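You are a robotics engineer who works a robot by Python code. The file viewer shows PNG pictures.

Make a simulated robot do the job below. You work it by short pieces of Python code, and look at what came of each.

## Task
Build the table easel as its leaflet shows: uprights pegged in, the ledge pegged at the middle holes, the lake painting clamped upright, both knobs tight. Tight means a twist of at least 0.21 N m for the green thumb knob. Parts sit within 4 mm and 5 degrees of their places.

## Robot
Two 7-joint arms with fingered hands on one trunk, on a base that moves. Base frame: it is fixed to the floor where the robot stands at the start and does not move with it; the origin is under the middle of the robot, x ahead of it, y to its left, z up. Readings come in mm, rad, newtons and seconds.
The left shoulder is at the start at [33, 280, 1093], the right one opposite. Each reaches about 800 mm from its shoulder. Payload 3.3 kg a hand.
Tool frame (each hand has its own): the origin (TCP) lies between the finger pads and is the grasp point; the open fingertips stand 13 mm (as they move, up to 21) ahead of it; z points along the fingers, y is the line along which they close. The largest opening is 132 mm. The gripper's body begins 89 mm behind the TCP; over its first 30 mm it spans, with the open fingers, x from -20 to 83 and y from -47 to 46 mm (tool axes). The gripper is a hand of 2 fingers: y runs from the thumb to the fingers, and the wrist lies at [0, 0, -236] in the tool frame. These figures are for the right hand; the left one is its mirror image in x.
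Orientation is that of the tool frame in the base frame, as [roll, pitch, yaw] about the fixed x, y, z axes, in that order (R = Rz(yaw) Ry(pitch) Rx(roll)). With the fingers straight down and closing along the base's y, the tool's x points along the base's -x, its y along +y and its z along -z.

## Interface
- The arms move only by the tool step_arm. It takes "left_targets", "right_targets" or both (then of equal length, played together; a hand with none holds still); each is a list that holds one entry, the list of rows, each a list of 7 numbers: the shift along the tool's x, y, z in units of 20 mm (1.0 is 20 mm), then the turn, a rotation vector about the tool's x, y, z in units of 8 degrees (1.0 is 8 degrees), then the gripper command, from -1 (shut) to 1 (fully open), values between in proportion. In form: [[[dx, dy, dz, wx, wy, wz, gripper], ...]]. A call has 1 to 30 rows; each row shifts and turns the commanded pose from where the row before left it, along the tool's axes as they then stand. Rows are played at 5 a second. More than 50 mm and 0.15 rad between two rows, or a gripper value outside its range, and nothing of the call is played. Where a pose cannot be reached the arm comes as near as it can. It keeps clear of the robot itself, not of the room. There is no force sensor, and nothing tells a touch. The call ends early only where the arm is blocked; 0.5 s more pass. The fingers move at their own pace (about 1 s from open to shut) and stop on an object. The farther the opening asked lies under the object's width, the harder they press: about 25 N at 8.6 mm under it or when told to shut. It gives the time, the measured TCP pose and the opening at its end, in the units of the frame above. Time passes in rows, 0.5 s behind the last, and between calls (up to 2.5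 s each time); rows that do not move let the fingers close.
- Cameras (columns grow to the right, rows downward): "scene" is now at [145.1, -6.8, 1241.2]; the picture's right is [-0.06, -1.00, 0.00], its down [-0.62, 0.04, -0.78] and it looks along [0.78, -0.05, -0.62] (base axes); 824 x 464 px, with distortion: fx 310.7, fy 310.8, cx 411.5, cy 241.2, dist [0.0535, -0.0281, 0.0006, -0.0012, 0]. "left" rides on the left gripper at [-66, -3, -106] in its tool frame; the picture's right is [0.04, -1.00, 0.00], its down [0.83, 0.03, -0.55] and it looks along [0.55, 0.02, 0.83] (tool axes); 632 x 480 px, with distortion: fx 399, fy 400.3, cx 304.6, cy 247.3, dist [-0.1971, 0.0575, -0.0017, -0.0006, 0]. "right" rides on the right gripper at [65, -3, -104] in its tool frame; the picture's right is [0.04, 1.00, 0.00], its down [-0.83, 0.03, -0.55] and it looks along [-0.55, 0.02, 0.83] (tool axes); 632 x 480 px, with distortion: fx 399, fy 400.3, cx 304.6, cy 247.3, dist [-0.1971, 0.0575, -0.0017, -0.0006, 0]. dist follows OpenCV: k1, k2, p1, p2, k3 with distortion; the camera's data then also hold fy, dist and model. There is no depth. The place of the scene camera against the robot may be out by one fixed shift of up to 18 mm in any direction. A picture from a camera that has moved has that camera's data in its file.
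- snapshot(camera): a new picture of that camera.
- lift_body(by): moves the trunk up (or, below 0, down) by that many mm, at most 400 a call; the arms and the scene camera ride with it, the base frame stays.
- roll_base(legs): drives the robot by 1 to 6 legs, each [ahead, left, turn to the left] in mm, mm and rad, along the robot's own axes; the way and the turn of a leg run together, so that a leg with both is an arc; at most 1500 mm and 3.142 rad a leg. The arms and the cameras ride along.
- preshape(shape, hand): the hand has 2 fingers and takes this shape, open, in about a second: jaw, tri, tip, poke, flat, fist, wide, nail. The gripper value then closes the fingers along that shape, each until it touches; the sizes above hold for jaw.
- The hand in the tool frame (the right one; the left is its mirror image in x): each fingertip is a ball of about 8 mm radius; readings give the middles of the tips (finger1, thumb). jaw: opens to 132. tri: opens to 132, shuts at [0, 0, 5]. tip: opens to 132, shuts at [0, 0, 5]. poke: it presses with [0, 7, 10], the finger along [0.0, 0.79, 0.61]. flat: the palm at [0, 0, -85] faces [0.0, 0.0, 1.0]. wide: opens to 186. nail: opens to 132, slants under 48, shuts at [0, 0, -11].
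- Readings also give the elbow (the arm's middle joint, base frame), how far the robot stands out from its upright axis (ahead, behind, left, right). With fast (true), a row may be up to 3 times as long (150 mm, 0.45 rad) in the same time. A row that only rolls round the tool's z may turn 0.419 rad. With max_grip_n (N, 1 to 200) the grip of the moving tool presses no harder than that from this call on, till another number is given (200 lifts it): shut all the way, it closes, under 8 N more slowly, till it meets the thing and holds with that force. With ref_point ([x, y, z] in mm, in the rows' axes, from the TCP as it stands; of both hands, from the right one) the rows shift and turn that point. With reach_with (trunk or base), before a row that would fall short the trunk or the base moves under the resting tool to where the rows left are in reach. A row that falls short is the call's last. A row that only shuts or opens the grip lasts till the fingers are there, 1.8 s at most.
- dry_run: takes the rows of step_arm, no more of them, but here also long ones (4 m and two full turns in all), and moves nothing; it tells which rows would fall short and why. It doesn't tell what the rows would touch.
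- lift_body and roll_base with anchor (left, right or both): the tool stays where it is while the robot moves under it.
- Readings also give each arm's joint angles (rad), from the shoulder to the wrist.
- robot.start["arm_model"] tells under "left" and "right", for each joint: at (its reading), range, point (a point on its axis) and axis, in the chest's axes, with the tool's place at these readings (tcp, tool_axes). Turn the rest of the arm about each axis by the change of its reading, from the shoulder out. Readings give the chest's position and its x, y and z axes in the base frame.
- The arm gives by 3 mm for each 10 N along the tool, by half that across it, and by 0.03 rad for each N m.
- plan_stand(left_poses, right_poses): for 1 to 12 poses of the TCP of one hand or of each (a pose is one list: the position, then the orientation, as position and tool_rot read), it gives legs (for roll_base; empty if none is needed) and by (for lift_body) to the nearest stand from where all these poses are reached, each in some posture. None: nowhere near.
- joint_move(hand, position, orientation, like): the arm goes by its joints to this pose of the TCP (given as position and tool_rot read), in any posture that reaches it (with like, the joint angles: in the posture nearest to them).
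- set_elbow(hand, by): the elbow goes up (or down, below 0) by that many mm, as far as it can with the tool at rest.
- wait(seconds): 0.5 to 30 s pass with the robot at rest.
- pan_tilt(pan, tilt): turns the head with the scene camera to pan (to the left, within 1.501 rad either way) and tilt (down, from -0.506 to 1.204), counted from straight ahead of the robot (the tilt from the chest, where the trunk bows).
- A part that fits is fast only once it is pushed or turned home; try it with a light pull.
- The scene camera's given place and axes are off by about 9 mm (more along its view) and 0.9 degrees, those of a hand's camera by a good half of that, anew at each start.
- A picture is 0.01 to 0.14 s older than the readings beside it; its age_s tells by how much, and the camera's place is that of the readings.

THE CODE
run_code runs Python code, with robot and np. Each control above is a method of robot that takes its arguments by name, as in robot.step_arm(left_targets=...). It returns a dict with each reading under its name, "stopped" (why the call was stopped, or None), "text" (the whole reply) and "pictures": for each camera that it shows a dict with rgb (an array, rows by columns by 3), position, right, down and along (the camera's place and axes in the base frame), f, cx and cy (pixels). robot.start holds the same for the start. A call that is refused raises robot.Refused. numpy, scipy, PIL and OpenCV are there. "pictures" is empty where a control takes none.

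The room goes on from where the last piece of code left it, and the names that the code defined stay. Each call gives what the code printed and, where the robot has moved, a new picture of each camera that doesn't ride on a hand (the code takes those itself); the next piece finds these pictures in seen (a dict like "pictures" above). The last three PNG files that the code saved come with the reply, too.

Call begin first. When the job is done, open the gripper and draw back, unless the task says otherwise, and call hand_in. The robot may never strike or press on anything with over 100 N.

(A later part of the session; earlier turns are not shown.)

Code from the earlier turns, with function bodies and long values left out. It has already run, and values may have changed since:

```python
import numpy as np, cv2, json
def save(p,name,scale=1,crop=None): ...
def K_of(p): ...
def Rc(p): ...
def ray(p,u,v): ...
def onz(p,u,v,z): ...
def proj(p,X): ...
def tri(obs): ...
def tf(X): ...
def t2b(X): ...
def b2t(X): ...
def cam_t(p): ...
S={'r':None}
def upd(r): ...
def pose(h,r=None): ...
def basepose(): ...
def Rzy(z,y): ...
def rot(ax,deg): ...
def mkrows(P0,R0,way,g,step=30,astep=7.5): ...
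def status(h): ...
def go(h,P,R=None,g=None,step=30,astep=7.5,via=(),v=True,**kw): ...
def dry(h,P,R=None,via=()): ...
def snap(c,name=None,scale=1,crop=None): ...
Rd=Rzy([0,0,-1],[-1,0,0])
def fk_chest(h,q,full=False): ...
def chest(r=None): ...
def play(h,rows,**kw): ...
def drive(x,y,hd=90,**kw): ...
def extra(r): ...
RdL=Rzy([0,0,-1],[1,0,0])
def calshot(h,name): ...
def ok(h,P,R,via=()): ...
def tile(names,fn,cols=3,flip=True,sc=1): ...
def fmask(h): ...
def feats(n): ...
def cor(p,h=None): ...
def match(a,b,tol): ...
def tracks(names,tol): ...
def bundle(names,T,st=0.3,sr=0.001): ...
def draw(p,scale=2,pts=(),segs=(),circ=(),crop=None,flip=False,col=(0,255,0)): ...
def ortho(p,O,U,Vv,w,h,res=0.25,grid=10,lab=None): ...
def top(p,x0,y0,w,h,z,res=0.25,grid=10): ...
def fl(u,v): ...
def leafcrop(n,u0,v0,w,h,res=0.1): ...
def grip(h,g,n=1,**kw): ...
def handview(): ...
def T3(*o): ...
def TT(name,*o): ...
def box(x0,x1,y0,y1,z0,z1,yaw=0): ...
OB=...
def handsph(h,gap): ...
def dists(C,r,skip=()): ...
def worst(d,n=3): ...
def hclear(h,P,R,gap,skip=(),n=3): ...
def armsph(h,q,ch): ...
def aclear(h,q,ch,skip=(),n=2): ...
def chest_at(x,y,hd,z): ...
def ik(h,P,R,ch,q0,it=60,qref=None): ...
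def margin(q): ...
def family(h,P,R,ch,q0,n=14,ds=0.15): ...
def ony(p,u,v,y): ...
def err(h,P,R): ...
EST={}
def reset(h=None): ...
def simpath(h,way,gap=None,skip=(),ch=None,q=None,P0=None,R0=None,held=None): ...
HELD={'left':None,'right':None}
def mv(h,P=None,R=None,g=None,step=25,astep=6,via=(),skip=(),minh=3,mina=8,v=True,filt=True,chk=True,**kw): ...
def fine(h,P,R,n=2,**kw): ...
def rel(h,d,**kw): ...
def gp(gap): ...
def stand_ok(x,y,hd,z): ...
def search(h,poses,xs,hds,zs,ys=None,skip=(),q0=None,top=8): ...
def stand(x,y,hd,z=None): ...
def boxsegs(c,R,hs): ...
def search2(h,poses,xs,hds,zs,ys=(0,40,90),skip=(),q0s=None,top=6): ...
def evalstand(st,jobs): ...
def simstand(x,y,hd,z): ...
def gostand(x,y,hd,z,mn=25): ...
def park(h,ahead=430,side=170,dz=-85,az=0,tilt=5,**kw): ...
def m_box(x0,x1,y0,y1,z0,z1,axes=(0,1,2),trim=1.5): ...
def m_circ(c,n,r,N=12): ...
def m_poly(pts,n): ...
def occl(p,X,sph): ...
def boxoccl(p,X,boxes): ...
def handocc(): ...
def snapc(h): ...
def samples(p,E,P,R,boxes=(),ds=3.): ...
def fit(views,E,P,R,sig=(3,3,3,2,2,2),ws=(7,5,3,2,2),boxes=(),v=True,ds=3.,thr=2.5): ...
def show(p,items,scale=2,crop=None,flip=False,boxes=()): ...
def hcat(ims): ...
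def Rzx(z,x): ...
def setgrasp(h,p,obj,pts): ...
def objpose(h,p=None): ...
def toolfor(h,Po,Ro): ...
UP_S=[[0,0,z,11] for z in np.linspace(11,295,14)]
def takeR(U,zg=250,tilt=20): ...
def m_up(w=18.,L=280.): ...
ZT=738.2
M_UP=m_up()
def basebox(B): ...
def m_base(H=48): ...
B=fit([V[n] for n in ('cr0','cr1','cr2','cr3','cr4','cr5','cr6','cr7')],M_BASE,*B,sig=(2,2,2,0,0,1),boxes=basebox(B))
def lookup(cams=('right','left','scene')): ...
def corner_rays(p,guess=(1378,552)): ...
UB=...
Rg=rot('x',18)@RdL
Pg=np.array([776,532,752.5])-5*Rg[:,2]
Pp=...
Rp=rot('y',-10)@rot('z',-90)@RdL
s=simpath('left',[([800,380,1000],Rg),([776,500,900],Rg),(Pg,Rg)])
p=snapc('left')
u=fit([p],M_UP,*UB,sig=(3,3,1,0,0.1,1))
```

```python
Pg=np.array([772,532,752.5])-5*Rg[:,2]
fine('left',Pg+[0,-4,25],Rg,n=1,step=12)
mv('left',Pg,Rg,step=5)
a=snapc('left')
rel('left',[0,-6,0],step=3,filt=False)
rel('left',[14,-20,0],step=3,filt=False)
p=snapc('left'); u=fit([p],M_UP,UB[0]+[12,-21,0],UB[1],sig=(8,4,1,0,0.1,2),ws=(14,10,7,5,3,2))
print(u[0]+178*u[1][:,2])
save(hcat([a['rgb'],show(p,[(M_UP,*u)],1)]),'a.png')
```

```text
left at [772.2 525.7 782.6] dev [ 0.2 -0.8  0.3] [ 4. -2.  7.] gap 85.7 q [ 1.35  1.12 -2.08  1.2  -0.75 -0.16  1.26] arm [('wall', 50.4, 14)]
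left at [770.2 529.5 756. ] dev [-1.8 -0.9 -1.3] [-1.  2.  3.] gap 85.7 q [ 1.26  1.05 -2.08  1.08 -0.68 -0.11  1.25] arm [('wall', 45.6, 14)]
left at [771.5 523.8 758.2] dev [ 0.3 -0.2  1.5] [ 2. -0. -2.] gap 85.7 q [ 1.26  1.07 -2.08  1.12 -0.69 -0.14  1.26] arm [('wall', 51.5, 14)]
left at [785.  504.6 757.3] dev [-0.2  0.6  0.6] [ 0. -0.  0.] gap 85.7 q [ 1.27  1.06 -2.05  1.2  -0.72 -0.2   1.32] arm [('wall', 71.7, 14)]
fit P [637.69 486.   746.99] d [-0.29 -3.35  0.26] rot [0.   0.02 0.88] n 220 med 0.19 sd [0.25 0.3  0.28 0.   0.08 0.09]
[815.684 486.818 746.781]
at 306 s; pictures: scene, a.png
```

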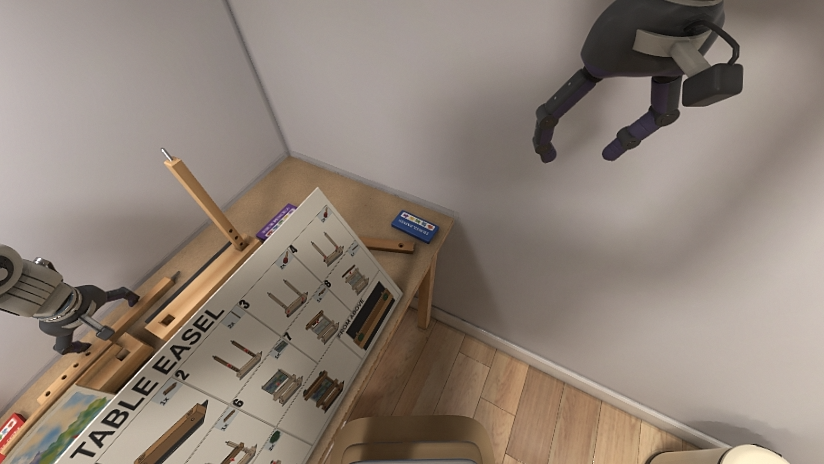

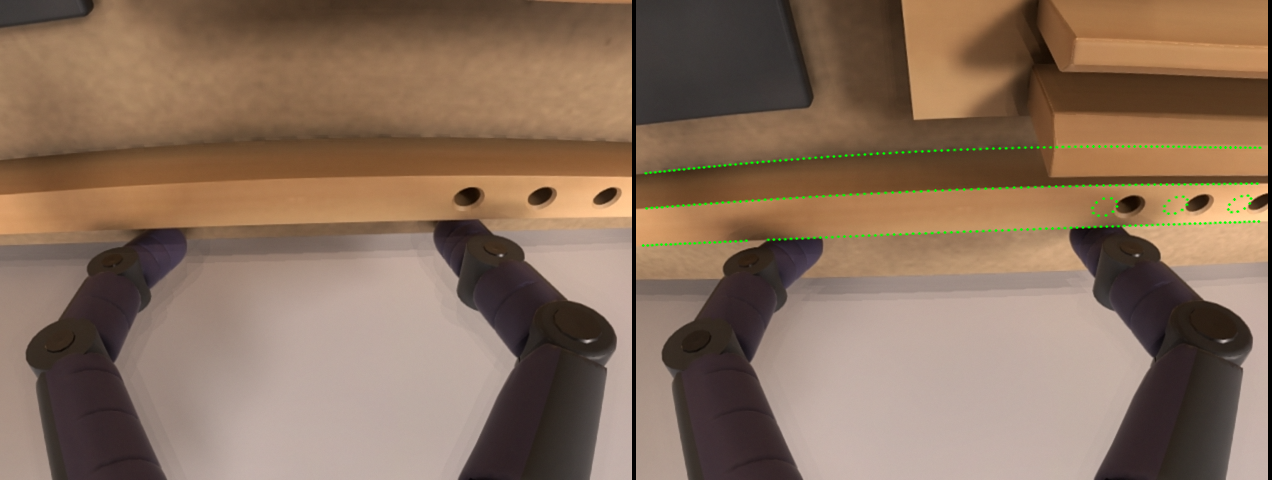

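```python
rel('left',[0,-4,0],step=2,filt=False)
rel('left',[0,5,0],step=3,filt=False)
rel('left',[0,-10,75],step=12)
p=snapc('left'); u=fit([p],M_UP,[629,482,747],u[1],sig=(8,4,1,0,0.1,2),ws=(10,7,5,3,2)); UB=u
print(u[0]+178*u[1][:,2],u[1][:,2])
grip('left',gp(26))
yawB=np.degrees(np.arctan2(u[1][1,2],u[1][0,2]))
Rp=rot('z',yawB)@rot('y',-10)@rot('z',-90)@RdL
mv('left',[800,465,850],rot('x',10)@rot('z',-45)@RdL)
mv('left',[800,475,830],Rp)
p2=snapc('left'); u=fit([p2],M_UP,*UB,sig=(3,3,1,0,0.1,1))
save(hcat([show(p,[(M_UP,*UB)],1.5),show(p2,[(M_UP,*u)],1.5)]),'a.png')
```

```text
left at [785.4 500.  757.8] dev [ 0.2 -0.1  1.1] [ 3.  2. -0.] gap 85.7 q [ 1.27  1.06 -2.05  1.23 -0.73 -0.22  1.33] arm [('wall', 76.2, 14)]
left at [785.6 503.2 757.6] dev [ 0.3 -1.8  0.9] [ 0. -1. -1.] gap 85.7 q [ 1.27  1.06 -2.05  1.2  -0.73 -0.2   1.31] arm [('wall', 70.6, 14)]
left at [785.1 493.5 832.1] dev [-0.2 -1.5  0.4] [ 0. -2. -1.] gap 85.7 q [ 1.54  1.21 -2.06  1.48 -0.97 -0.28  1.36] arm [('wall', 82.0, 14)]
fit P [631.26 481.31 746.58] d [ 2.26 -0.69 -0.42] rot [0.   0.04 0.08] n 317 med 0.11 sd [0.24 0.2  0.35 0.   0.09 0.05]
[809.261 482.357 746.249] [ 1.     0.006 -0.002]
left at [799.9 466.3 850.8] dev [-0.1  1.3  0.8] [-2.  1. -2.] gap 26.9 q [ 1.66  1.16 -2.13  1.46 -1.05 -0.09  0.61] arm [('wall', 77.2, 14)]
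left at [800.3 474.1 830.1] dev [ 0.3 -0.9  0.1] [ 4.  3. -0.] gap 26.9 q [ 1.55  1.22 -2.12  1.25 -0.85  0.22 -0.36] arm [('wall', 28.0, 14)]
fit P [633.38 482.07 747.  ] d [2.11 0.77 0.42] rot [-0.   -0.01 -0.08] n 116 med 0.08 sd [0.83 0.15 0.61 0.   0.1  0.05]
at 316 s; pictures: scene, a.png
```

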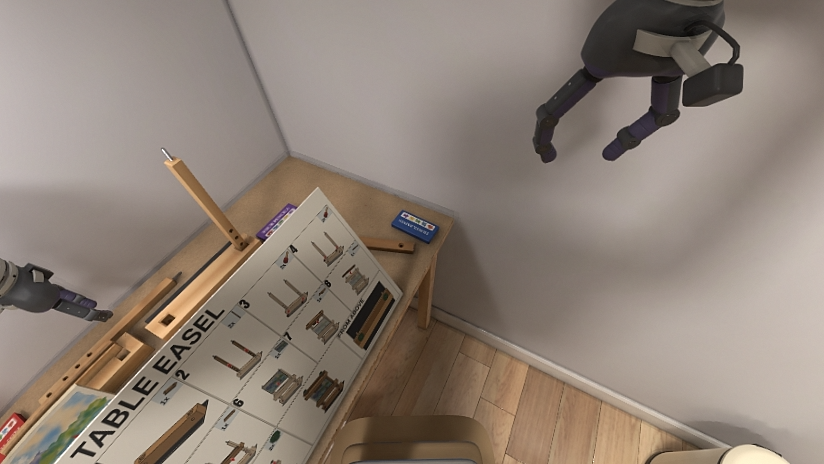

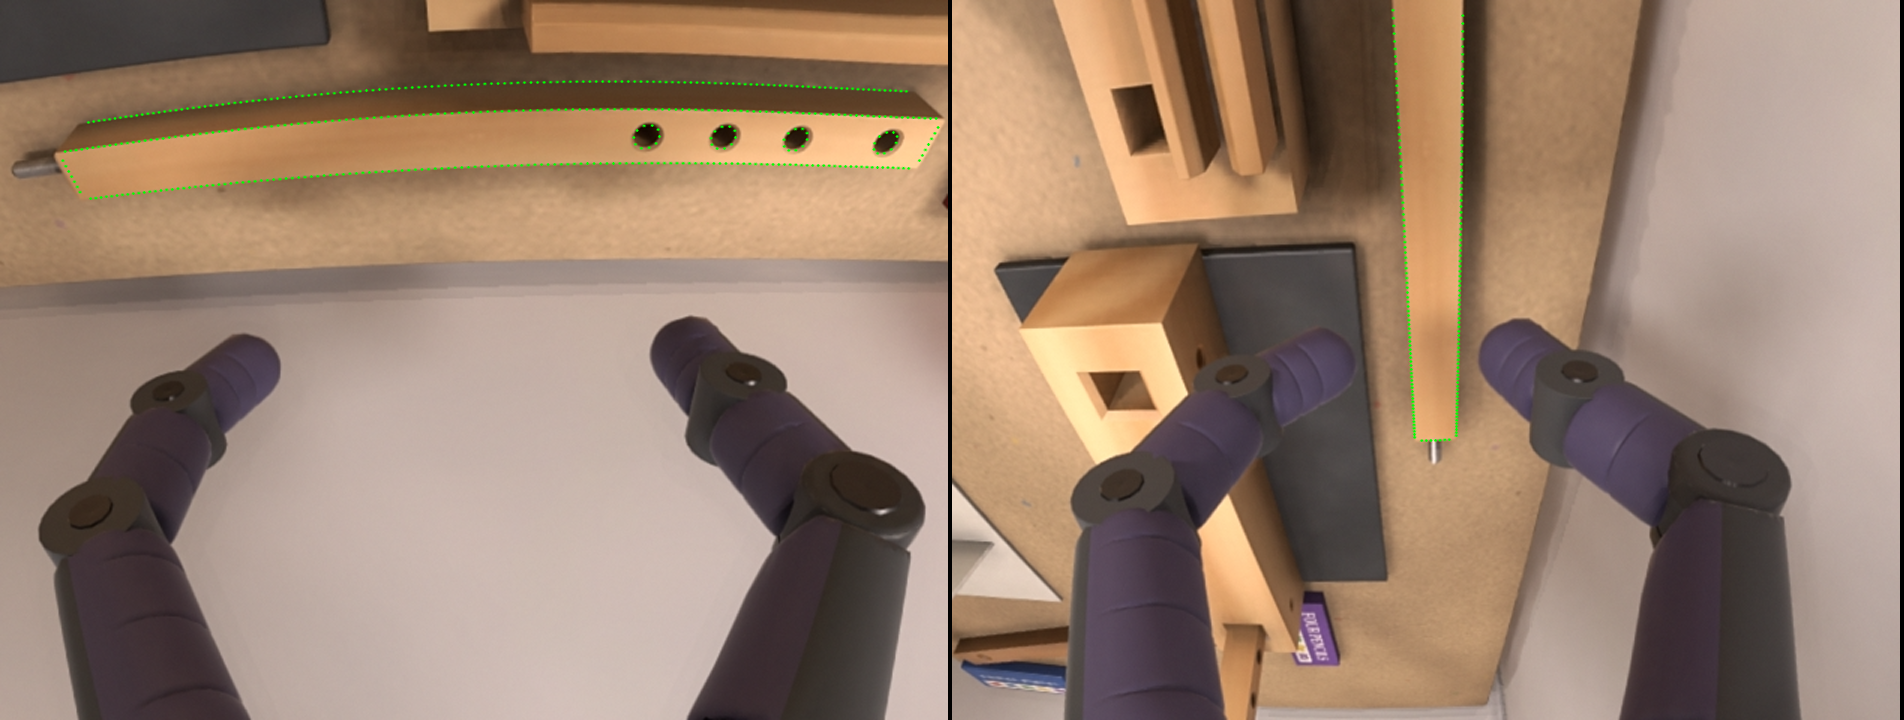

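```python
C=np.array([807.5,482.8,751.6]); PB=C-5*Rp[:,2]
fine('left',PB+[0,0,22],Rp,n=1,step=10,minh=1)
mv('left',PB,Rp,step=5,minh=0)
g=grip('left',-1,n=2,max_grip_n=200); print(g,S['r']['left_fingertips'],pose('left')[0])
pb=snapc('left'); U0=fit([pb],M_UP,*UB,sig=(1,3,1,0,0.5,2))
ims=[show(pb,[(M_UP,*U0)],1)]
if g<18:
    rel('left',[0,0,15],step=5,minh=0)
    pc=snapc('left'); U1=fit([pc],M_UP,U0[0]+[0,0,15],U0[1],sig=(1,3,8,0,3,2))
    robot.wait(seconds=2); pd=snapc('left'); U2=fit([pd],M_UP,*U1,sig=(1,3,5,0,3,2))
    ims+=[show(pc,[(M_UP,*U1)],1),show(pd,[(M_UP,*U2)],1)]
save(hcat(ims),'a.png')
```

```text
left at [806.  482.8 777.1] dev [-0.6  0.  -1.4] [-0.  4.  2.] gap 26.9 q [ 1.34  1.09 -2.11  1.04 -0.68  0.31 -0.34] arm [('wall', 19.7, 14)]
left at [807.  483.6 757. ] dev [0.3 0.8 0.5] [ 2. -3.  3.] gap 26.9 q [ 1.26  1.04 -2.1   0.96 -0.61  0.34 -0.34] arm [('wall', 19.6, 14)]
14.6 [[0.2, 14.4, 5.5], [-0.5, -12.6, 4.2]] [806.882 483.322 756.8  ]
fit P [632.19 481.57 747.31] d [0.92 0.26 0.74] rot [-0.   -0.43  0.21] n 118 med 0.11 sd [0.78 0.1  0.58 0.   0.18 0.03]
left at [806.5 485.3 772.5] dev [-0.2  2.2  0.8] [ 1. -2.  2.] gap 14.6 q [ 1.31  1.08 -2.09  1.01 -0.66  0.32 -0.35] arm [('wall', 19.0, 14)]
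fit P [632.89 481.5  755.94] d [ 0.7  -0.07 -6.37] rot [-0.   -1.68  0.21] n 118 med 0.09 sd [0.82 0.1  0.81 0.   0.23 0.03]
fit P [633.46 481.37 755.3 ] d [ 0.57 -0.13 -0.64] rot [-0.   -0.11 -0.02] n 115 med 0.09 sd [0.82 0.1  0.8  0.   0.23 0.03]
at 323 s; pictures: scene, a.png
```

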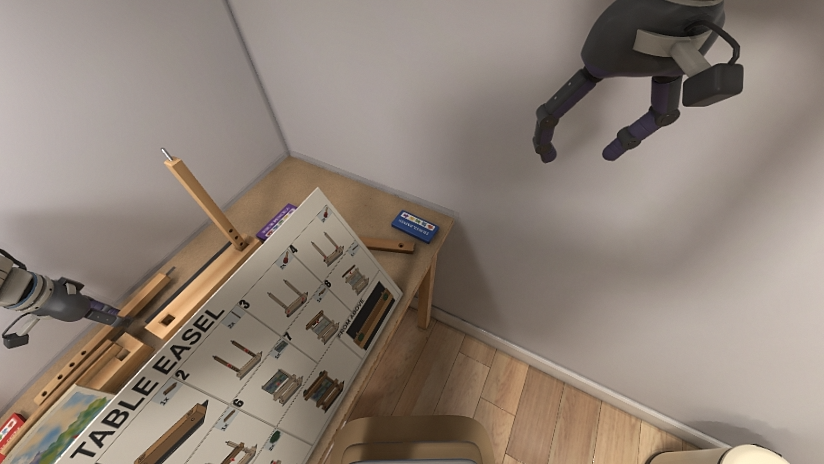

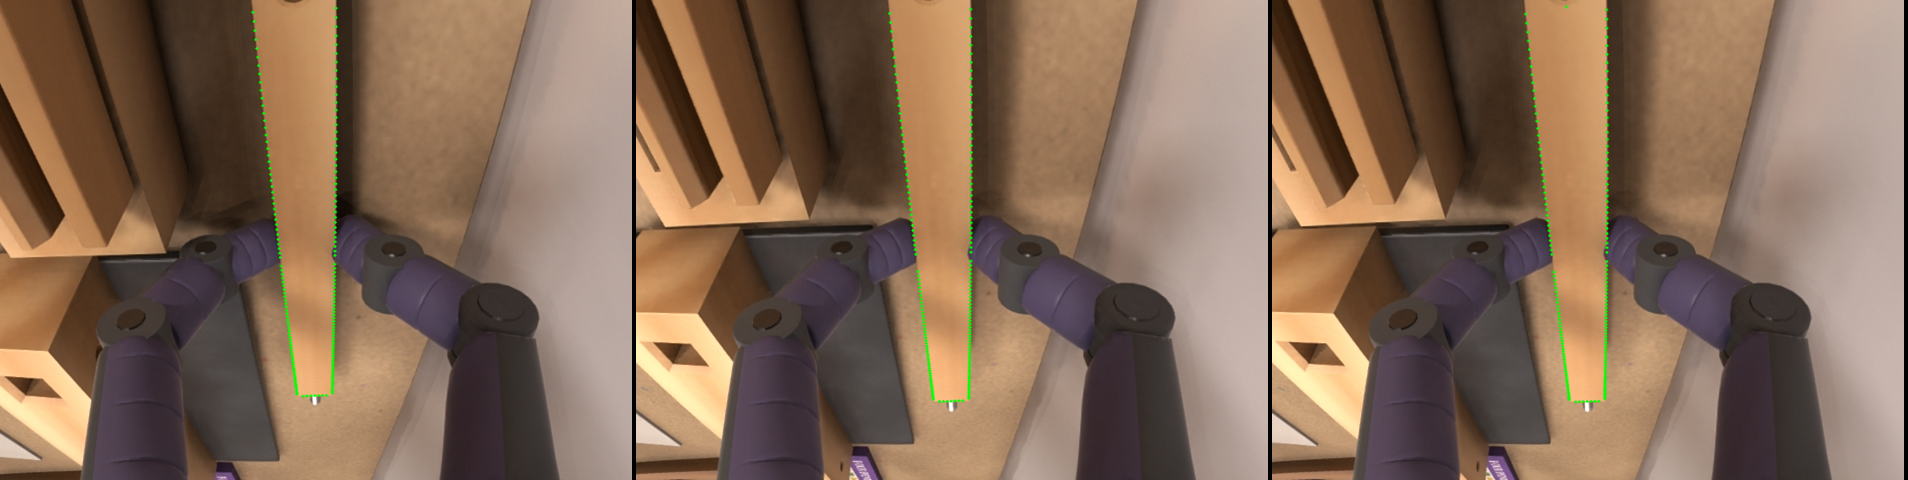

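```python
setgrasp('left',pd,U2,UP_S)
P,R=EST['left'][:2]
w=[(P+[0,-3,60],rot('y',-8)@R),(P+[0,-12,190],rot('y',-25)@R),(np.array([830,380,1030.]),rot('y',-45)@R)]
Ph,Rh=toolfor('left',[850,262,850],rot('y',3)@rot('z',90))
print(simpath('left',w+[(Ph,Rh)],held=HELD['left']), ok('left',Ph,Rh,via=w)[1])
mv('left',*w[-1],via=w[:-1],step=12,astep=3,minh=1)
p=snapc('left'); U3=fit([p],M_UP,*objpose('left',p),sig=(4,3,4,0.5,3,1)); setgrasp('left',p,U3,UP_S)
save(show(p,[(M_UP,*U3)],1),'a.png')
```

```text
grasp [-173.4    2.3  -13.7] ball centre in part [  1.6   5.9 174.3]
{'hand': [('wall', 9.1, 15), ('table', 12.9, 34), ('ledge', 17.3, 2)], 'arm': [('wall', 18.4, 14), ('leaf', 83.3, 14)], 'err': np.float64(13.1), 'margin': np.float64(0.0), 'q': array([ 2.247,  2.566, -2.566,  2.136, -0.345,  0.541, -0.902])} every row is in reach
left fingertips at the last pose, as now bent (base frame): [[1367.0, -82.0, 1024.0], [1378.0, -57.0, 1024.0]]
left at [ 829.6  379.8 1031.8] dev [-0.4 -0.2  1.8] [-7. -6. -3.] gap 14.3 q [ 1.92  2.05 -1.91  2.07 -0.73  0.26 -0.36] arm [('wall', 121.5, 14)]
fit P [721.72 376.52 892.9 ] d [ 1.72  1.04 -3.86] rot [ 0.02 -1.45 -0.05] n 116 med 0.13 sd [0.7  0.14 1.5  0.43 0.33 0.48]
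grasp [-175.6    1.3  -10.1] ball centre in part [  0.7   5.3 176.2]
at 329 s; pictures: scene, a.png
```

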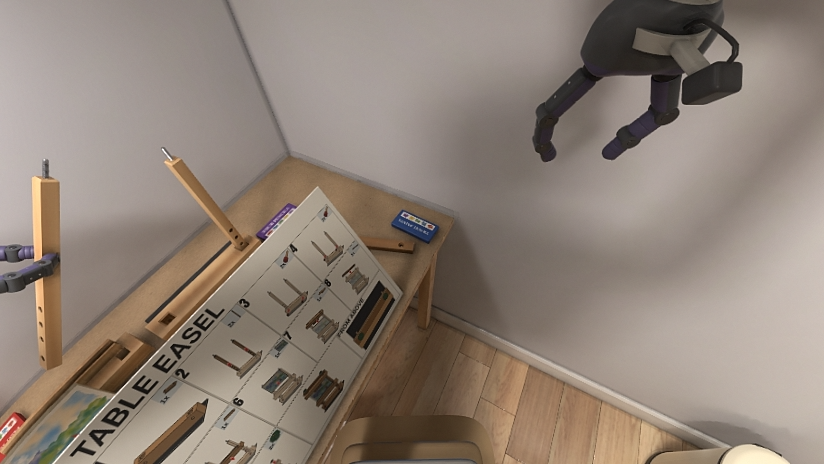

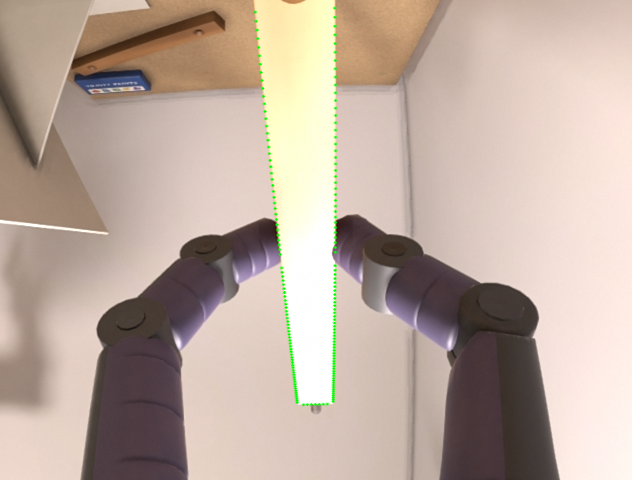

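```python
P,R=EST['left'][:2]
mv('left',[850,300,1040],rot('y',-15)@R,step=12,astep=3)
b,h=basepose()
r=upd(robot.roll_base(legs=[[0,0,float(np.radians(60-h))]],anchor='left')); extra(r); reset(); status('left'); print(basepose())
Ph,Rh=toolfor('left',[850,262,850],rot('y',3)@rot('z',90))
mv('left',Ph,Rh,step=12,astep=3)
b,h=basepose(); a=np.radians(h); d=np.array([880,-185])-b
r=upd(robot.roll_base(legs=[[float(d@[np.cos(a),np.sin(a)]),float(d@[-np.sin(a),np.cos(a)]),0],[0,0,float(np.radians(90-h))]],anchor='left')); extra(r); reset(); status('left'); status('right'); print(basepose())
p=snapc('left'); U3=fit([p],M_UP,*objpose('left',p),sig=(4,3,4,0.5,3,1)); setgrasp('left',p,U3,UP_S)
```

```text
left at [ 849.3  302.6 1037.1] dev [-0.7  2.6 -2.9] [0. 3. 2.] gap 14.3 q [ 2.02  2.28 -2.21  2.32 -0.44  0.17 -0.5 ] arm [('leaf', 136.0, 14)]
  > cut short: leg 1
left P [ 851.8  302.5 1036.3] z [ 0.94  -0.006 -0.34 ] y [-0.003 -1.     0.01 ] gap 14.3 q [2.246, 1.972, -2.499, 2.243, -0.333, 0.105, -0.44] elb [ 375.  225. 1173.]
(array([ 738.754, -200.08 ]), np.float64(36.20186012310338))
left at [ 846.3  262.7 1026. ] dev [-2.6  0.   0.1] [-3.  1.  1.] gap 14.3 q [ 1.18  1.36 -2.56  2.07  1.23  0.3  -0.59] arm [('leaf', 69.8, 14)]
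  > cut short: leg 1
left P [ 845.2  260.1 1027.1] z [0.998 0.003 0.065] y [ 0.003 -1.    -0.001] gap 14.3 q [0.915, 1.552, -2.581, 2.028, 1.424, 0.616, -0.534] elb [ 531.  284. 1218.]
right P [1280.5 -111.9 1149.3] z [ 0.076  0.046 -0.996] y [-0.58   0.815 -0.007] gap 51.3 q [2.325, 0.351, -1.874, 1.663, -1.466, 0.595, 1.257] elb [1242. -342. 1436.]
(array([ 841.881, -192.967]), np.float64(35.800789666511804))
fit P [842.99 258.37 851.55] d [-3.51 -0.6   0.35] rot [0.05 0.66 0.1 ] n 118 med 0.12 sd [0.95 0.17 1.43 0.06 0.33 0.96]
grasp [-175.     1.8  -13.6] ball centre in part [  1.5   3.8 176. ]
at 338 s; pictures: scene
```

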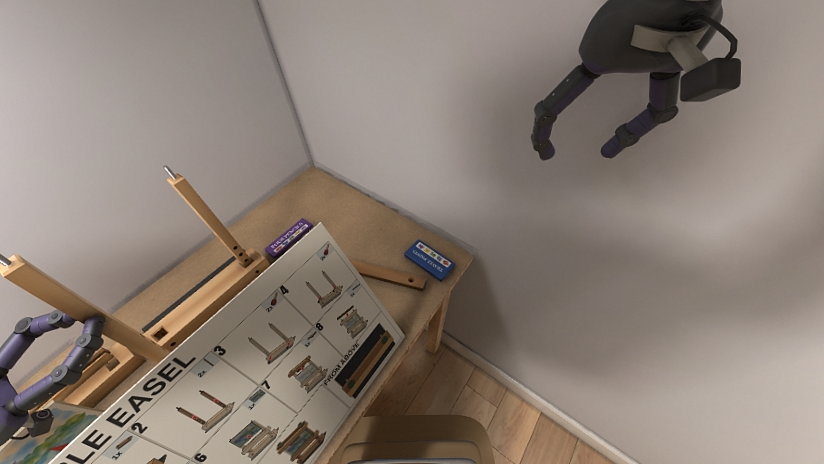

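```python
def turn(dh,mn=25):
    b,h=basepose(); w=[x for x in simstand(*b,h+dh,chest()[0][2]) if x[0]!='BODY']; print(w)
    if w[0][1]<mn: raise Exception('clearance')
    r=upd(robot.roll_base(legs=[[0,0,float(np.radians(dh))]])); extra(r); reset(); print(basepose())
Ph,Rh=toolfor('left',[850,262,850],rot('y',3)@rot('z',90))
for i in range(3):
    turn(18)
    mv('left',Ph,Rh,step=15,astep=4)
status('right')
```

```text
[('l:leaf', 11.2, 6), ('r:wallR', 51.3, 41), ('l:peg1', 66.6, 34)]
Traceback (most recent call last):
  File "code64", line 8, in <module>
    turn(18)
    ~~~~^^^^
  File "code64", line 4, in turn
    if w[0][1]<mn: raise Exception('clearance')
                   ^^^^^^^^^^^^^^^^^^^^^^^^^^^^
Exception: clearance
at 338 s; pictures: none, as the robot has not moved
```

```python
Ph,Rh=toolfor('left',[850,280,855],rot('y',3)@rot('z',90))
mv('left',Ph,Rh,step=15,astep=4)
for i in range(6):
    turn(min(9.2,90-basepose()[1]))
    mv('left',Ph,Rh,step=15,astep=4)
status('right')
```

```text
left at [ 850.1  282.4 1032. ] dev [-0.3  1.   1.4] [ 1.  3. -0.] gap 14.4 q [ 0.96  1.57 -2.53  1.97  1.39  0.61 -0.44] arm [('leaf', 84.2, 14)]
[('l:leaf', 41.2, 22), ('r:wallR', 59.6, 41), ('l:paint', 78.6, 34)]
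(array([ 846.799, -195.982]), np.float64(45.42648062470964))
left at [ 850.6  283.2 1031.5] dev [0.1 1.7 0.9] [-2. -4. -3.] gap 14.4 q [ 1.11  1.5  -2.37  1.95  1.07  0.59 -0.43] arm [('leaf', 84.3, 14)]
[('l:leaf', 36.7, 22), ('r:wallR', 47.8, 41), ('l:paint', 81.2, 29)]
(array([ 843.256, -191.891]), np.float64(54.42191800826357))
left at [ 850.3  281.9 1030.1] dev [-0.2  0.4 -0.5] [ 2.  1. -0.] gap 14.4 q [ 1.11  1.34 -2.14  1.88  0.85  0.57 -0.39] arm [('leaf', 83.3, 14)]
[('l:leaf', 40.4, 22), ('r:wallR', 51.5, 41), ('l:paint', 80.2, 29)]
(array([ 841.271, -188.072]), np.float64(63.81842584840906))
left at [ 850.4  281.4 1029.8] dev [-0.1 -0.  -0.8] [-2. -2.  2.] gap 14.4 q [ 1.16  1.12 -2.05  1.73  0.74  0.58 -0.32] arm [('leaf', 82.7, 14)]
[('l:leaf', 44.2, 22), ('r:wallR', 56.7, 41), ('l:paint', 76.1, 34)]
(array([ 843.109, -190.857]), np.float64(73.27222946806765))
left at [ 850.   281.7 1028.6] dev [-0.4  0.2 -2. ] [-4. -1.  5.] gap 14.4 q [ 1.18  0.88 -1.98  1.55  0.65  0.64 -0.24] arm [('leaf', 82.7, 14)]
[('l:leaf', 39.9, 22), ('r:wallR', 68.9, 41), ('l:paint', 78.1, 29), ('l:gusL', 89.7, 34)]
(array([ 845.216, -184.927]), np.float64(82.61144152870006))
left at [ 851.2  281.5 1030.9] dev [0.8 0.  0.3] [-2.  0.  1.] gap 14.4 q [ 1.18  0.63 -1.9   1.32  0.56  0.75 -0.18] arm [('leaf', 79.7, 13)]
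[('l:leaf', 46.9, 22), ('l:paint', 76.7, 29), ('r:wallR', 91.9, 41), ('l:base', 94.1, 34)]
(array([ 843.375, -190.955]), np.float64(89.8880055268615))
left at [ 850.3  281.1 1030.3] dev [-0.2 -0.4 -0.3] [-3. -1. -4.] gap 15.0 q [ 1.17  0.41 -1.83  1.08  0.5   0.89 -0.13] arm [('leaf', 75.5, 13)]
right P [1038.9  209.1 1148.2] z [ 0.009  0.089 -0.996] y [-1.     0.01  -0.009] gap 51.3 q [2.339, 0.347, -1.871, 1.662, -1.475, 0.606, 1.253] elb [1202.   45. 1434.]
at 356 s; pictures: scene
```

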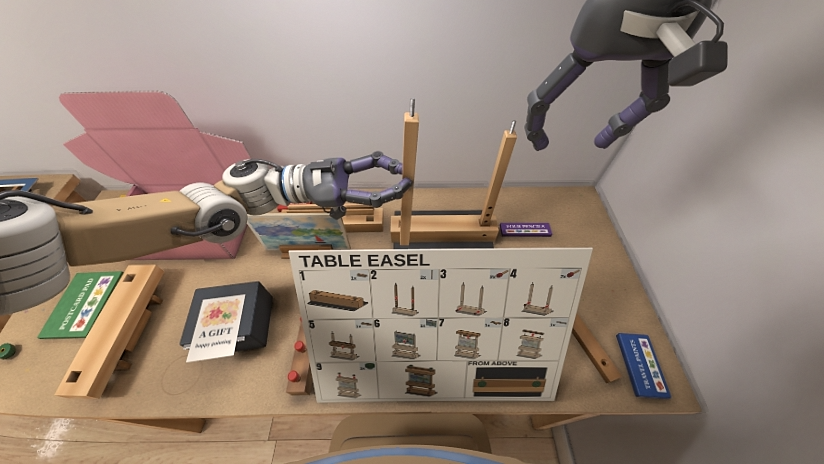

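```python
Ph,Rh=toolfor('left',[850,265,850],rot('y',3)@rot('z',90)); mv('left',Ph,Rh,step=10)
pl=snapc('left'); ps=snapc('scene'); U3=fit([pl],M_UP,*objpose('left',pl),sig=(4,3,4,0.5,3,0))
Us=fit([ps],M_UP,*U3,sig=(4,0.5,0.5,0.1,2,0),boxes=[OB['leaf']])
Pt,Rt=takeR(U3,tilt=24)
mv('right',[1000,240,1180],rot('z',45)@Rd)
fine('right',Pt-60*Rt[:,2]+[20,0,0],Rt,n=1)
pr=snapc('right'); U4=fit([pr],M_UP,*Us,sig=(1,3,3,1,0.3,0))
Pt,Rt=takeR(U4,tilt=24)
mv('right',Pt-25*Rt[:,2]+[10,0,0],Rt,step=15)
fine('right',Pt,Rt,n=1,step=8)
pr=snapc('right'); U5=fit([pr],M_UP,*U4,sig=(3,3,3,1,1,0)); ps=snapc('scene')
P,R=pr['poses']['right']; print('ball centre in part',U5[1].T@(P+5*R[:,2]-U5[0]),Us[1].T@(P+5*R[:,2]-Us[0]))
uv=proj(ps,P)[0]
save(hcat([show(pr,[(M_UP,*U5)],1.5),draw(ps,4,crop=(uv[0]-65,uv[1]-90,uv[0]+65,uv[1]+90))]),'a.png')
```

```text
left at [ 849.7  267.1 1025.2] dev [-0.7  0.6 -0.4] [4. 0. 1.] gap 15.0 q [ 1.17  0.44 -1.87  1.16  0.51  0.84 -0.17] arm [('leaf', 68.0, 13)]
fit P [848.06 268.47 851.5 ] d [-1.16  2.27  1.87] rot [0.08 0.56 0.  ] n 116 med 0.2 sd [0.97 0.1  1.41 0.03 0.33 0.  ]
fit P [845.46 268.48 851.5 ] d [-2.6   0.01  0.  ] rot [-0.   -0.02 -0.  ] n 158 med 0.14 sd [0.3  0.5  0.5  0.1  0.09 0.  ]
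right at [ 999.5  239.6 1181.5] dev [-0.5 -0.4  1.5] [-2. -3.  0.] gap 51.3 q [ 2.5  -0.01 -2.35  1.26 -1.18  1.09  0.33] arm [('lamp', 67.3, 14)]
right at [ 911.8  266.4 1158.6] dev [-1.9 -0.6 -0. ] [ 1.  6. -2.] gap 51.3 q [ 2.29  0.26 -2.12  1.38 -0.73  0.88 -0.09] arm [('lamp', 102.5, 13)]
fit P [846.19 267.41 850.6 ] d [ 0.73 -1.07 -0.91] rot [ 0.04 -0.44 -0.  ] n 165 med 0.3 sd [0.37 0.16 0.73 0.05 0.19 0.  ]
right at [ 883.4  265.8 1127.4] dev [-0.1 -0.1  0.5] [-3. -8. -1.] gap 51.3 q [ 2.22  0.19 -2.09  1.38 -0.72  0.8  -0.05] arm [('lamp', 109.2, 12)]
right at [ 862.7  265.5 1104.7] dev [ 0.6 -0.5  0. ] [ 3. -0. -1.] gap 51.3 q [ 2.16  0.16 -2.08  1.37 -0.69  0.73 -0.03] arm [('lamp', 121.0, 12)]
fit P [846.65 268.57 849.38] d [ 0.46  1.17 -1.22] rot [ 0.02 -0.33  0.  ] n 121 med 0.19 sd [0.59 0.16 0.37 0.04 0.21 0.  ]
ball centre in part [ -1.563  -1.518 251.254] [ -1.721   0.53  249.203]
at 366 s; pictures: scene, a.png
```

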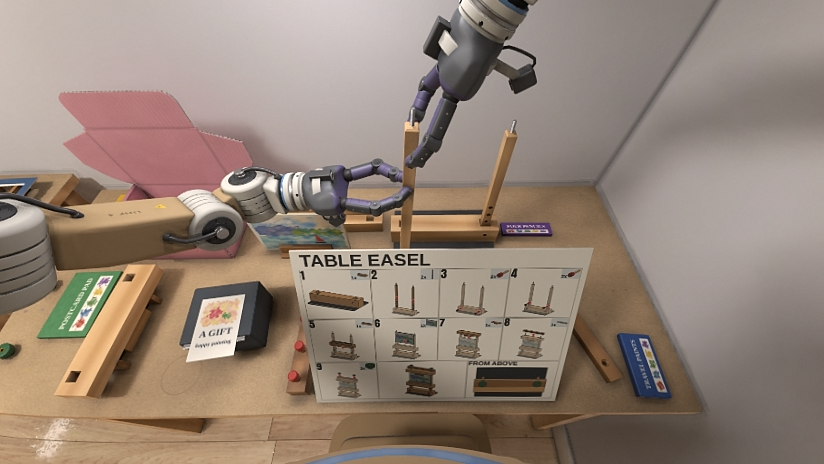

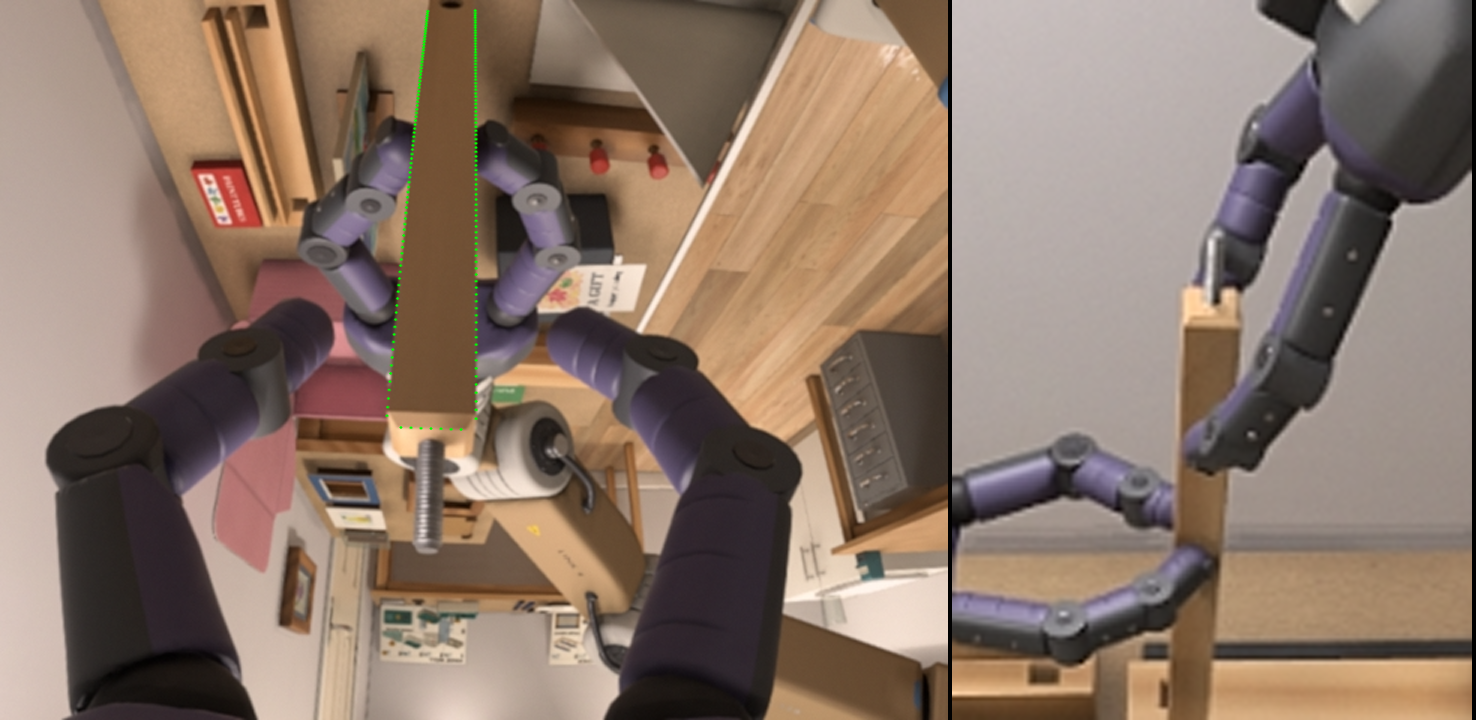

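```python
rel('right',[0,1.5,-2],filt=False)
g=grip('right',-1,n=2,max_grip_n=200); print(g,S['r']['right_fingertips'])
assert 12<g<17
ps=snapc('scene'); a=draw(ps,4,crop=(uv[0]-65,uv[1]-90,uv[0]+65,uv[1]+90))
print(grip('left',gp(50)),S['r']['right_finger_gap']); HELD['left']=None
rel('left',[-80,0,0],step=15)
pr=snapc('right'); ps=snapc('scene'); pl=snapc('left')
U7=fit([pr],M_UP,U5[0]-[0,0,3],U5[1],sig=(3,3,3,1,1,0)); U8=fit([pl],M_UP,*U7,sig=(3,3,3,1,1,0)); U9=fit([ps],M_UP,*U7,sig=(3,0.5,0.5,0.1,1,0),boxes=[OB['leaf']])
save(hcat([show(pr,[(M_UP,*U7)],1.5),show(pl,[(M_UP,*U8)],1),a]),'a.png')
```

```text
right at [ 862.2  268.3 1102.9] dev [-0.1  0.9  0.2] [ 4. -0. -1.] gap 51.3 q [ 2.15  0.15 -2.08  1.36 -0.69  0.73 -0.04] arm [('lamp', 122.1, 12)]
15.8 [[0.3, 12.8, 4.4], [-0.6, -14.5, 3.0]]
51.5 15.6
left at [ 769.4  266.6 1025.5] dev [-0.7 -0.1  0.1] [ 1.  0. -3.] gap 51.8 q [ 1.15  0.61 -1.83  1.18  0.53  1.   -0.15] arm [('paint', 107.1, 14)]
fit P [844.3  272.11 847.12] d [-2.35  3.53  0.74] rot [0.33 0.79 0.  ] n 120 med 0.13 sd [1.37 0.15 0.48 0.04 0.38 0.  ]
fit P [847.85 268.74 852.67] d [ 3.55 -3.37  5.55] rot [-0.19  0.17  0.  ] n 115 med 0.15 sd [1.77 0.17 1.45 0.05 0.54 0.  ]
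fit P [845.73 272.12 847.12] d [ 1.43  0.01 -0.  ] rot [-0.  -0.2  0. ] n 155 med 0.14 sd [0.3 0.5 0.5 0.1 0.1 0. ]
at 372 s; pictures: scene
```

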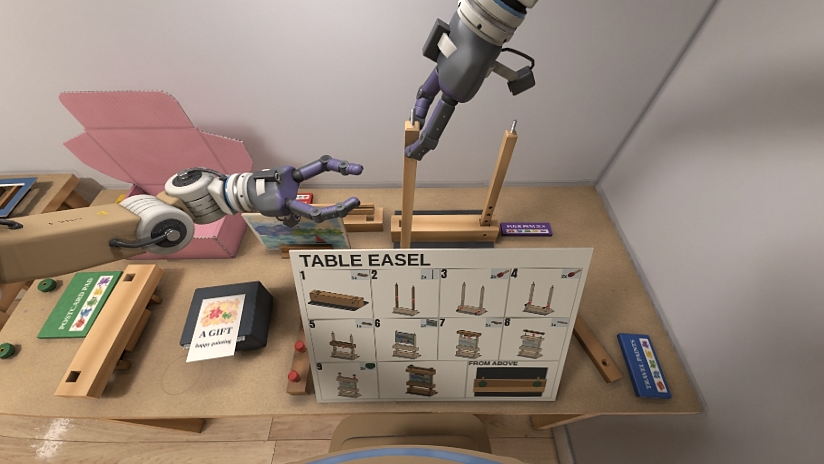

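```python
setgrasp('right',pr,(U9[0]+[0,-0.5,1],U9[1]),UP_S)
mv('left',[680,260,1080],rot('y',-25)@rot('z',-85)@RdL,g=1)
ML=B[0]+B[1]@[-95,0,0]
Ru=B[1]@rot('z',0) if (objpose('right')[1]@rot('z',-90))[0,0]>0 else B[1]@rot('z',180)
Pt,Rt=toolfor('right',ML+[0,0,15],Ru); print(Pt,Rt)
mv('right',[930,280,1110],Rt,step=15,astep=5)
gostand(760,-165,90,1250)
mv('right',Pt+[0,0,25],Rt,step=15,astep=5)
fine('right',Pt,Rt,n=1,step=10)
Rv=rot('y',-35)@rot('z',-75)@RdL
mv('left',[735,345,960],Rv)
lookup()
```

```text
grasp [102.1  -2.5 234. ] ball centre in part [ -2.2   1.3 250.7]
left at [ 680.3  258.7 1079.5] dev [ 0.3 -1.3 -0.5] [-4.  0.  5.] gap 132.0 q [ 2.22  0.5  -2.22  1.58 -0.75  0.73 -0.19] arm [('lamp', 131.5, 12)]
[ 840.401  376.781 1062.45 ] [[-0.011 -1.     0.004]
 [-0.915  0.012  0.402]
 [-0.402  0.001 -0.916]]
right at [ 929.4  279.4 1109.1] dev [-0.6 -0.6 -0.9] [1. 3. 3.] gap 15.5 q [ 2.24  0.05 -1.92  1.59 -1.24  0.23  1.55] arm [('lamp', 153.3, 12)]
[('l:leaf', 66.4, 0), ('r:base', 84.9, 34), ('r:leaf', 96.6, 40), ('r:table', 117.5, 34)]
base (array([ 759.369, -161.252]), np.float64(90.28907598345309)) chest [ 759.226 -155.7   1243.8  ]
L [ 595.092  286.538 1079.5  ] R [ 843.732  305.587 1108.4  ]
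right at [ 840.2  376.2 1087.6] dev [-0.2 -0.6  0.1] [1. 1. 7.] gap 15.7 q [ 2.12 -0.07 -2.05  1.18 -1.16  0.29  1.29] arm [('lamp', 112.8, 12)]
right at [ 841.5  378.4 1062.7] dev [1.1 1.6 0.2] [ 3.  3. -3.] gap 15.7 q [ 2.07 -0.07 -2.06  1.2  -1.14  0.24  1.32] arm [('lamp', 131.5, 12)]
left at [738.8 343.7 960.4] dev [ 3.8 -1.3  0.4] [-1. -1.  1.] gap 132.0 q [ 1.72  0.15 -2.1   1.07 -0.55  0.64 -0.04] arm [('wall', 160.4, 14)]
right base [937.6 378.2 792.2] rel [-91.4   1.6  14.7] axis [-0.016  0.003  1.   ]
left base [937.6 377.  791.8] rel [-92.    1.3  16.9] axis [0.006 0.005 1.   ]
scene base [936.7 376.2 791.7] rel [-91.6   2.8  15.6] axis [-0.013 -0.002  1.   ]
at 386 s; pictures: scene, a.png
```

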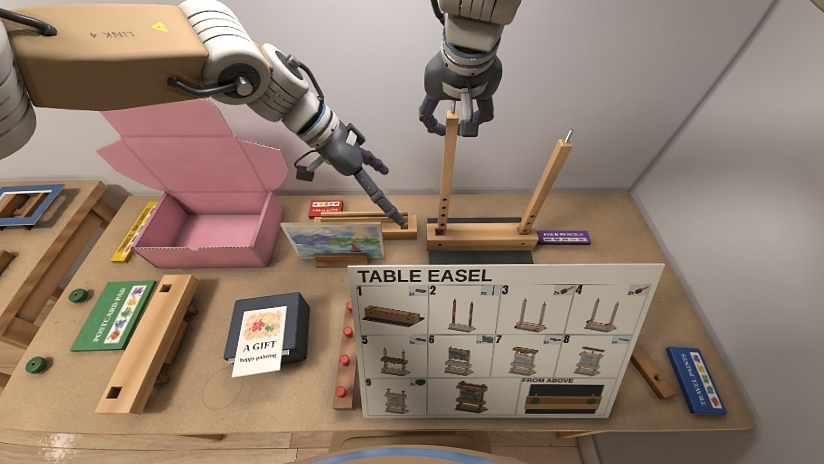

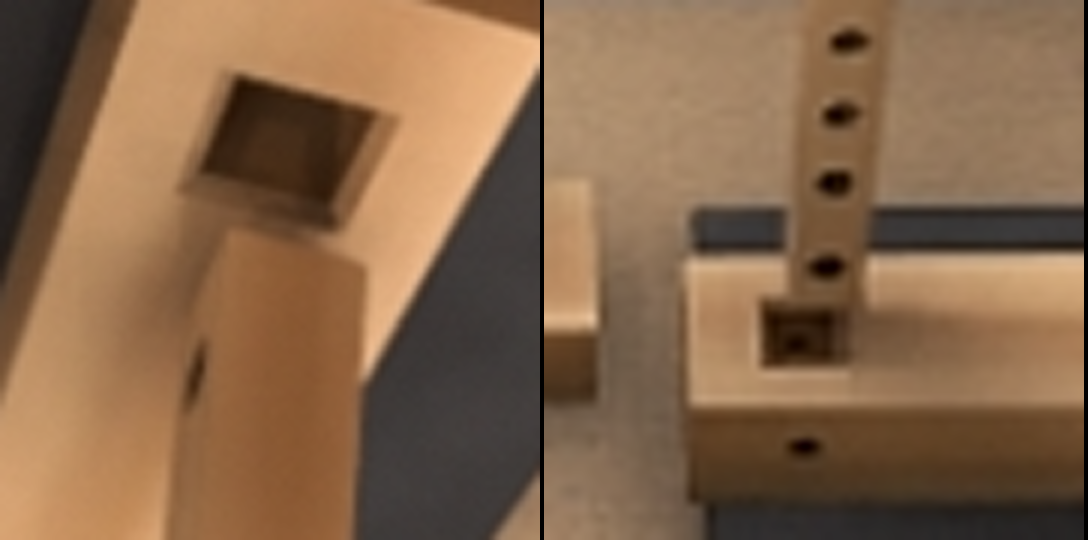

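```python
P,R=EST['right'][:2]
mv('right',P+[0.2,-1.4,-9],rot('y',0.83)@R,step=4,filt=False,minh=0)
pr=snapc('right'); u=fit([pr],M_UP,*objpose('right',pr),sig=(3,3,3,1,1,0),boxes=basebox(B)); setgrasp('right',pr,u,UP_S)
lookup()
pl=snapc('left'); u=objpose('right',pl); u=fit([pl],M_UP,*u,sig=(3,3,3,1,1,5),boxes=basebox(B)); print('yaw',np.degrees(np.arctan(u[1][1,0]/u[1][0,0])))
```

```text
right at [ 841.7  375.9 1053.6] dev [0.8 0.  0.1] [-3.  0. -2.] gap 15.7 q [ 2.06 -0.04 -2.04  1.23 -1.12  0.21  1.33] arm [('lamp', 138.1, 12)]
fit P [841.7  378.78 798.41] d [1.84 2.64 0.12] rot [-0.07 -1.    0.  ] n 123 med 0.17 sd [0.16 0.58 0.35 0.2  0.04 0.  ]
grasp [ 99.6  -4.3 234.9] ball centre in part [  0.4  -1.6 250.6]
right base [938.3 377.4 792.2] rel [-96.6   0.5   6.3] axis [-0.001  0.002  1.   ]
left base [937.8 377.  791.7] rel [-94.1   0.9   7.6] axis [0.009 0.002 1.   ]
scene base [936.9 376.1 791.8] rel [-95.7   1.6   6.6] axis [0.005 0.012 1.   ]
fit P [844.   378.82 800.03] d [2.29 0.04 1.62] rot [ 0.09  0.51 -0.01] n 278 med 0.12 sd [1.15 0.26 0.77 0.1  0.43 0.29]
yaw -0.7924214286118513
at 387 s; pictures: scene, a.png
```

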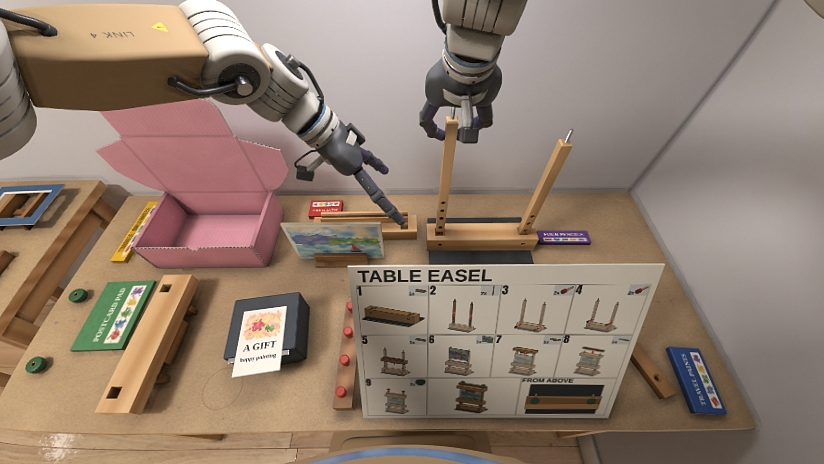

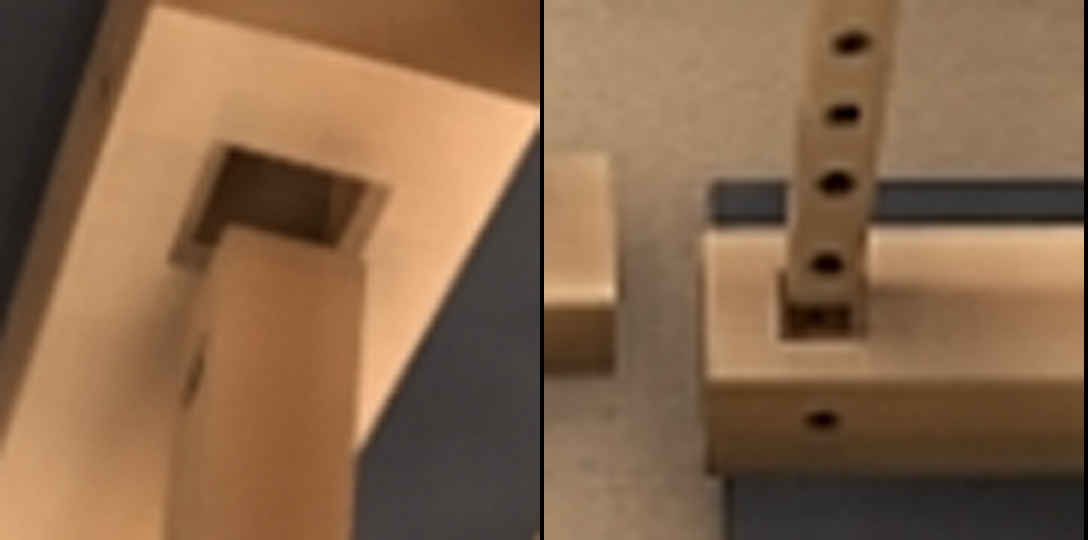

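```python
rel('right',[0.6,-0.8,-3],step=3,filt=False,chk=False)
for dz in [5]*7+[2]*7:
    d=rel('right',[0,0,-dz],step=2.5,filt=False,chk=False)
    if d[2]>(2.3 if dz>2 else 3.0): break
lookup()
```

```text
right at [ 841.5  373.9 1051.2] dev [-0.1 -1.2  0.7] [-3.  0. -2.] gap 15.7 q [ 2.05 -0.04 -2.04  1.25 -1.12  0.2   1.34] arm [('lamp', 140.7, 12)]
right at [ 841.5  375.2 1044.6] dev [-0.1  0.  -0.9] [-3.  0. -2.] gap 15.7 q [ 2.04 -0.04 -2.05  1.25 -1.12  0.18  1.34] arm [('lamp', 145.8, 11)]
right at [ 842.8  375.4 1041.7] dev [1.2 0.3 1.2] [-3.  0. -2.] gap 15.7 q [ 2.03 -0.04 -2.05  1.25 -1.11  0.17  1.35] arm [('lamp', 148.6, 11)]
right at [ 841.6  376.2 1036. ] dev [0.  1.1 0.5] [-3.  0. -2.] gap 15.6 q [ 2.02 -0.04 -2.05  1.25 -1.11  0.16  1.35] arm [('lamp', 152.0, 11)]
right at [ 841.   376.1 1029.8] dev [-0.6  0.9 -0.7] [-3.  0. -2.] gap 15.6 q [ 2.   -0.04 -2.05  1.25 -1.1   0.15  1.35] arm [('lamp', 156.5, 11)]
right at [ 841.7  374.7 1025.7] dev [ 0.1 -0.4  0.2] [-3.  0. -2.] gap 15.6 q [ 2.   -0.04 -2.05  1.26 -1.1   0.14  1.35] arm [('lamp', 160.0, 10)]
right at [ 843.   374.3 1020.9] dev [ 1.4 -0.8  0.4] [-3.  0. -2.] gap 15.6 q [ 2.   -0.04 -2.08  1.27 -1.07  0.14  1.37] arm [('lamp', 162.9, 10)]
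right at [ 841.8  375.  1016.5] dev [ 0.3 -0.1  1. ] [-3.  0. -2.] gap 15.6 q [ 1.99 -0.04 -2.09  1.27 -1.06  0.14  1.37] arm [('lamp', 165.5, 10)]
right at [ 841.6  375.5 1013.5] dev [ 0.   0.4 -0. ] [-3.  0. -2.] gap 15.6 q [ 1.99 -0.05 -2.09  1.27 -1.06  0.13  1.37] arm [('lamp', 166.5, 10)]
right at [ 841.9  375.3 1010.1] dev [ 0.4  0.1 -1.4] [-2.  0. -2.] gap 15.6 q [ 1.98 -0.04 -2.09  1.27 -1.06  0.13  1.38] arm [('lamp', 168.1, 10)]
right at [ 841.6  376.2 1009.3] dev [ 0.   1.1 -0.2] [-3.  0. -2.] gap 15.6 q [ 1.98 -0.05 -2.09  1.26 -1.06  0.13  1.37] arm [('lamp', 169.4, 10)]
right at [ 842.   375.9 1008.9] dev [0.4 0.8 1.4] [-2.  0. -2.] gap 15.6 q [ 1.97 -0.05 -2.09  1.27 -1.05  0.12  1.38] arm [('lamp', 169.9, 9)]
right at [ 840.7  375.7 1008.9] dev [-0.9  0.5  3.4] [-1.  3. -3.] gap 15.8 q [ 1.97 -0.05 -2.09  1.26 -1.05  0.12  1.37] arm [('lamp', 170.1, 10)]
right base [937.1 376.2 793.9] rel [-94.9   1.2 -40.1] axis [-0.007  0.003  1.   ]
left base [937.7 376.9 791.8] rel [-94.6   0.  -37.2] axis [0.012 0.003 1.   ]
scene base [936.8 376.1 791.7] rel [-94.8   1.8 -38.2] axis [-0.004 -0.003  1.   ]
at 395 s; pictures: scene, a.png
```

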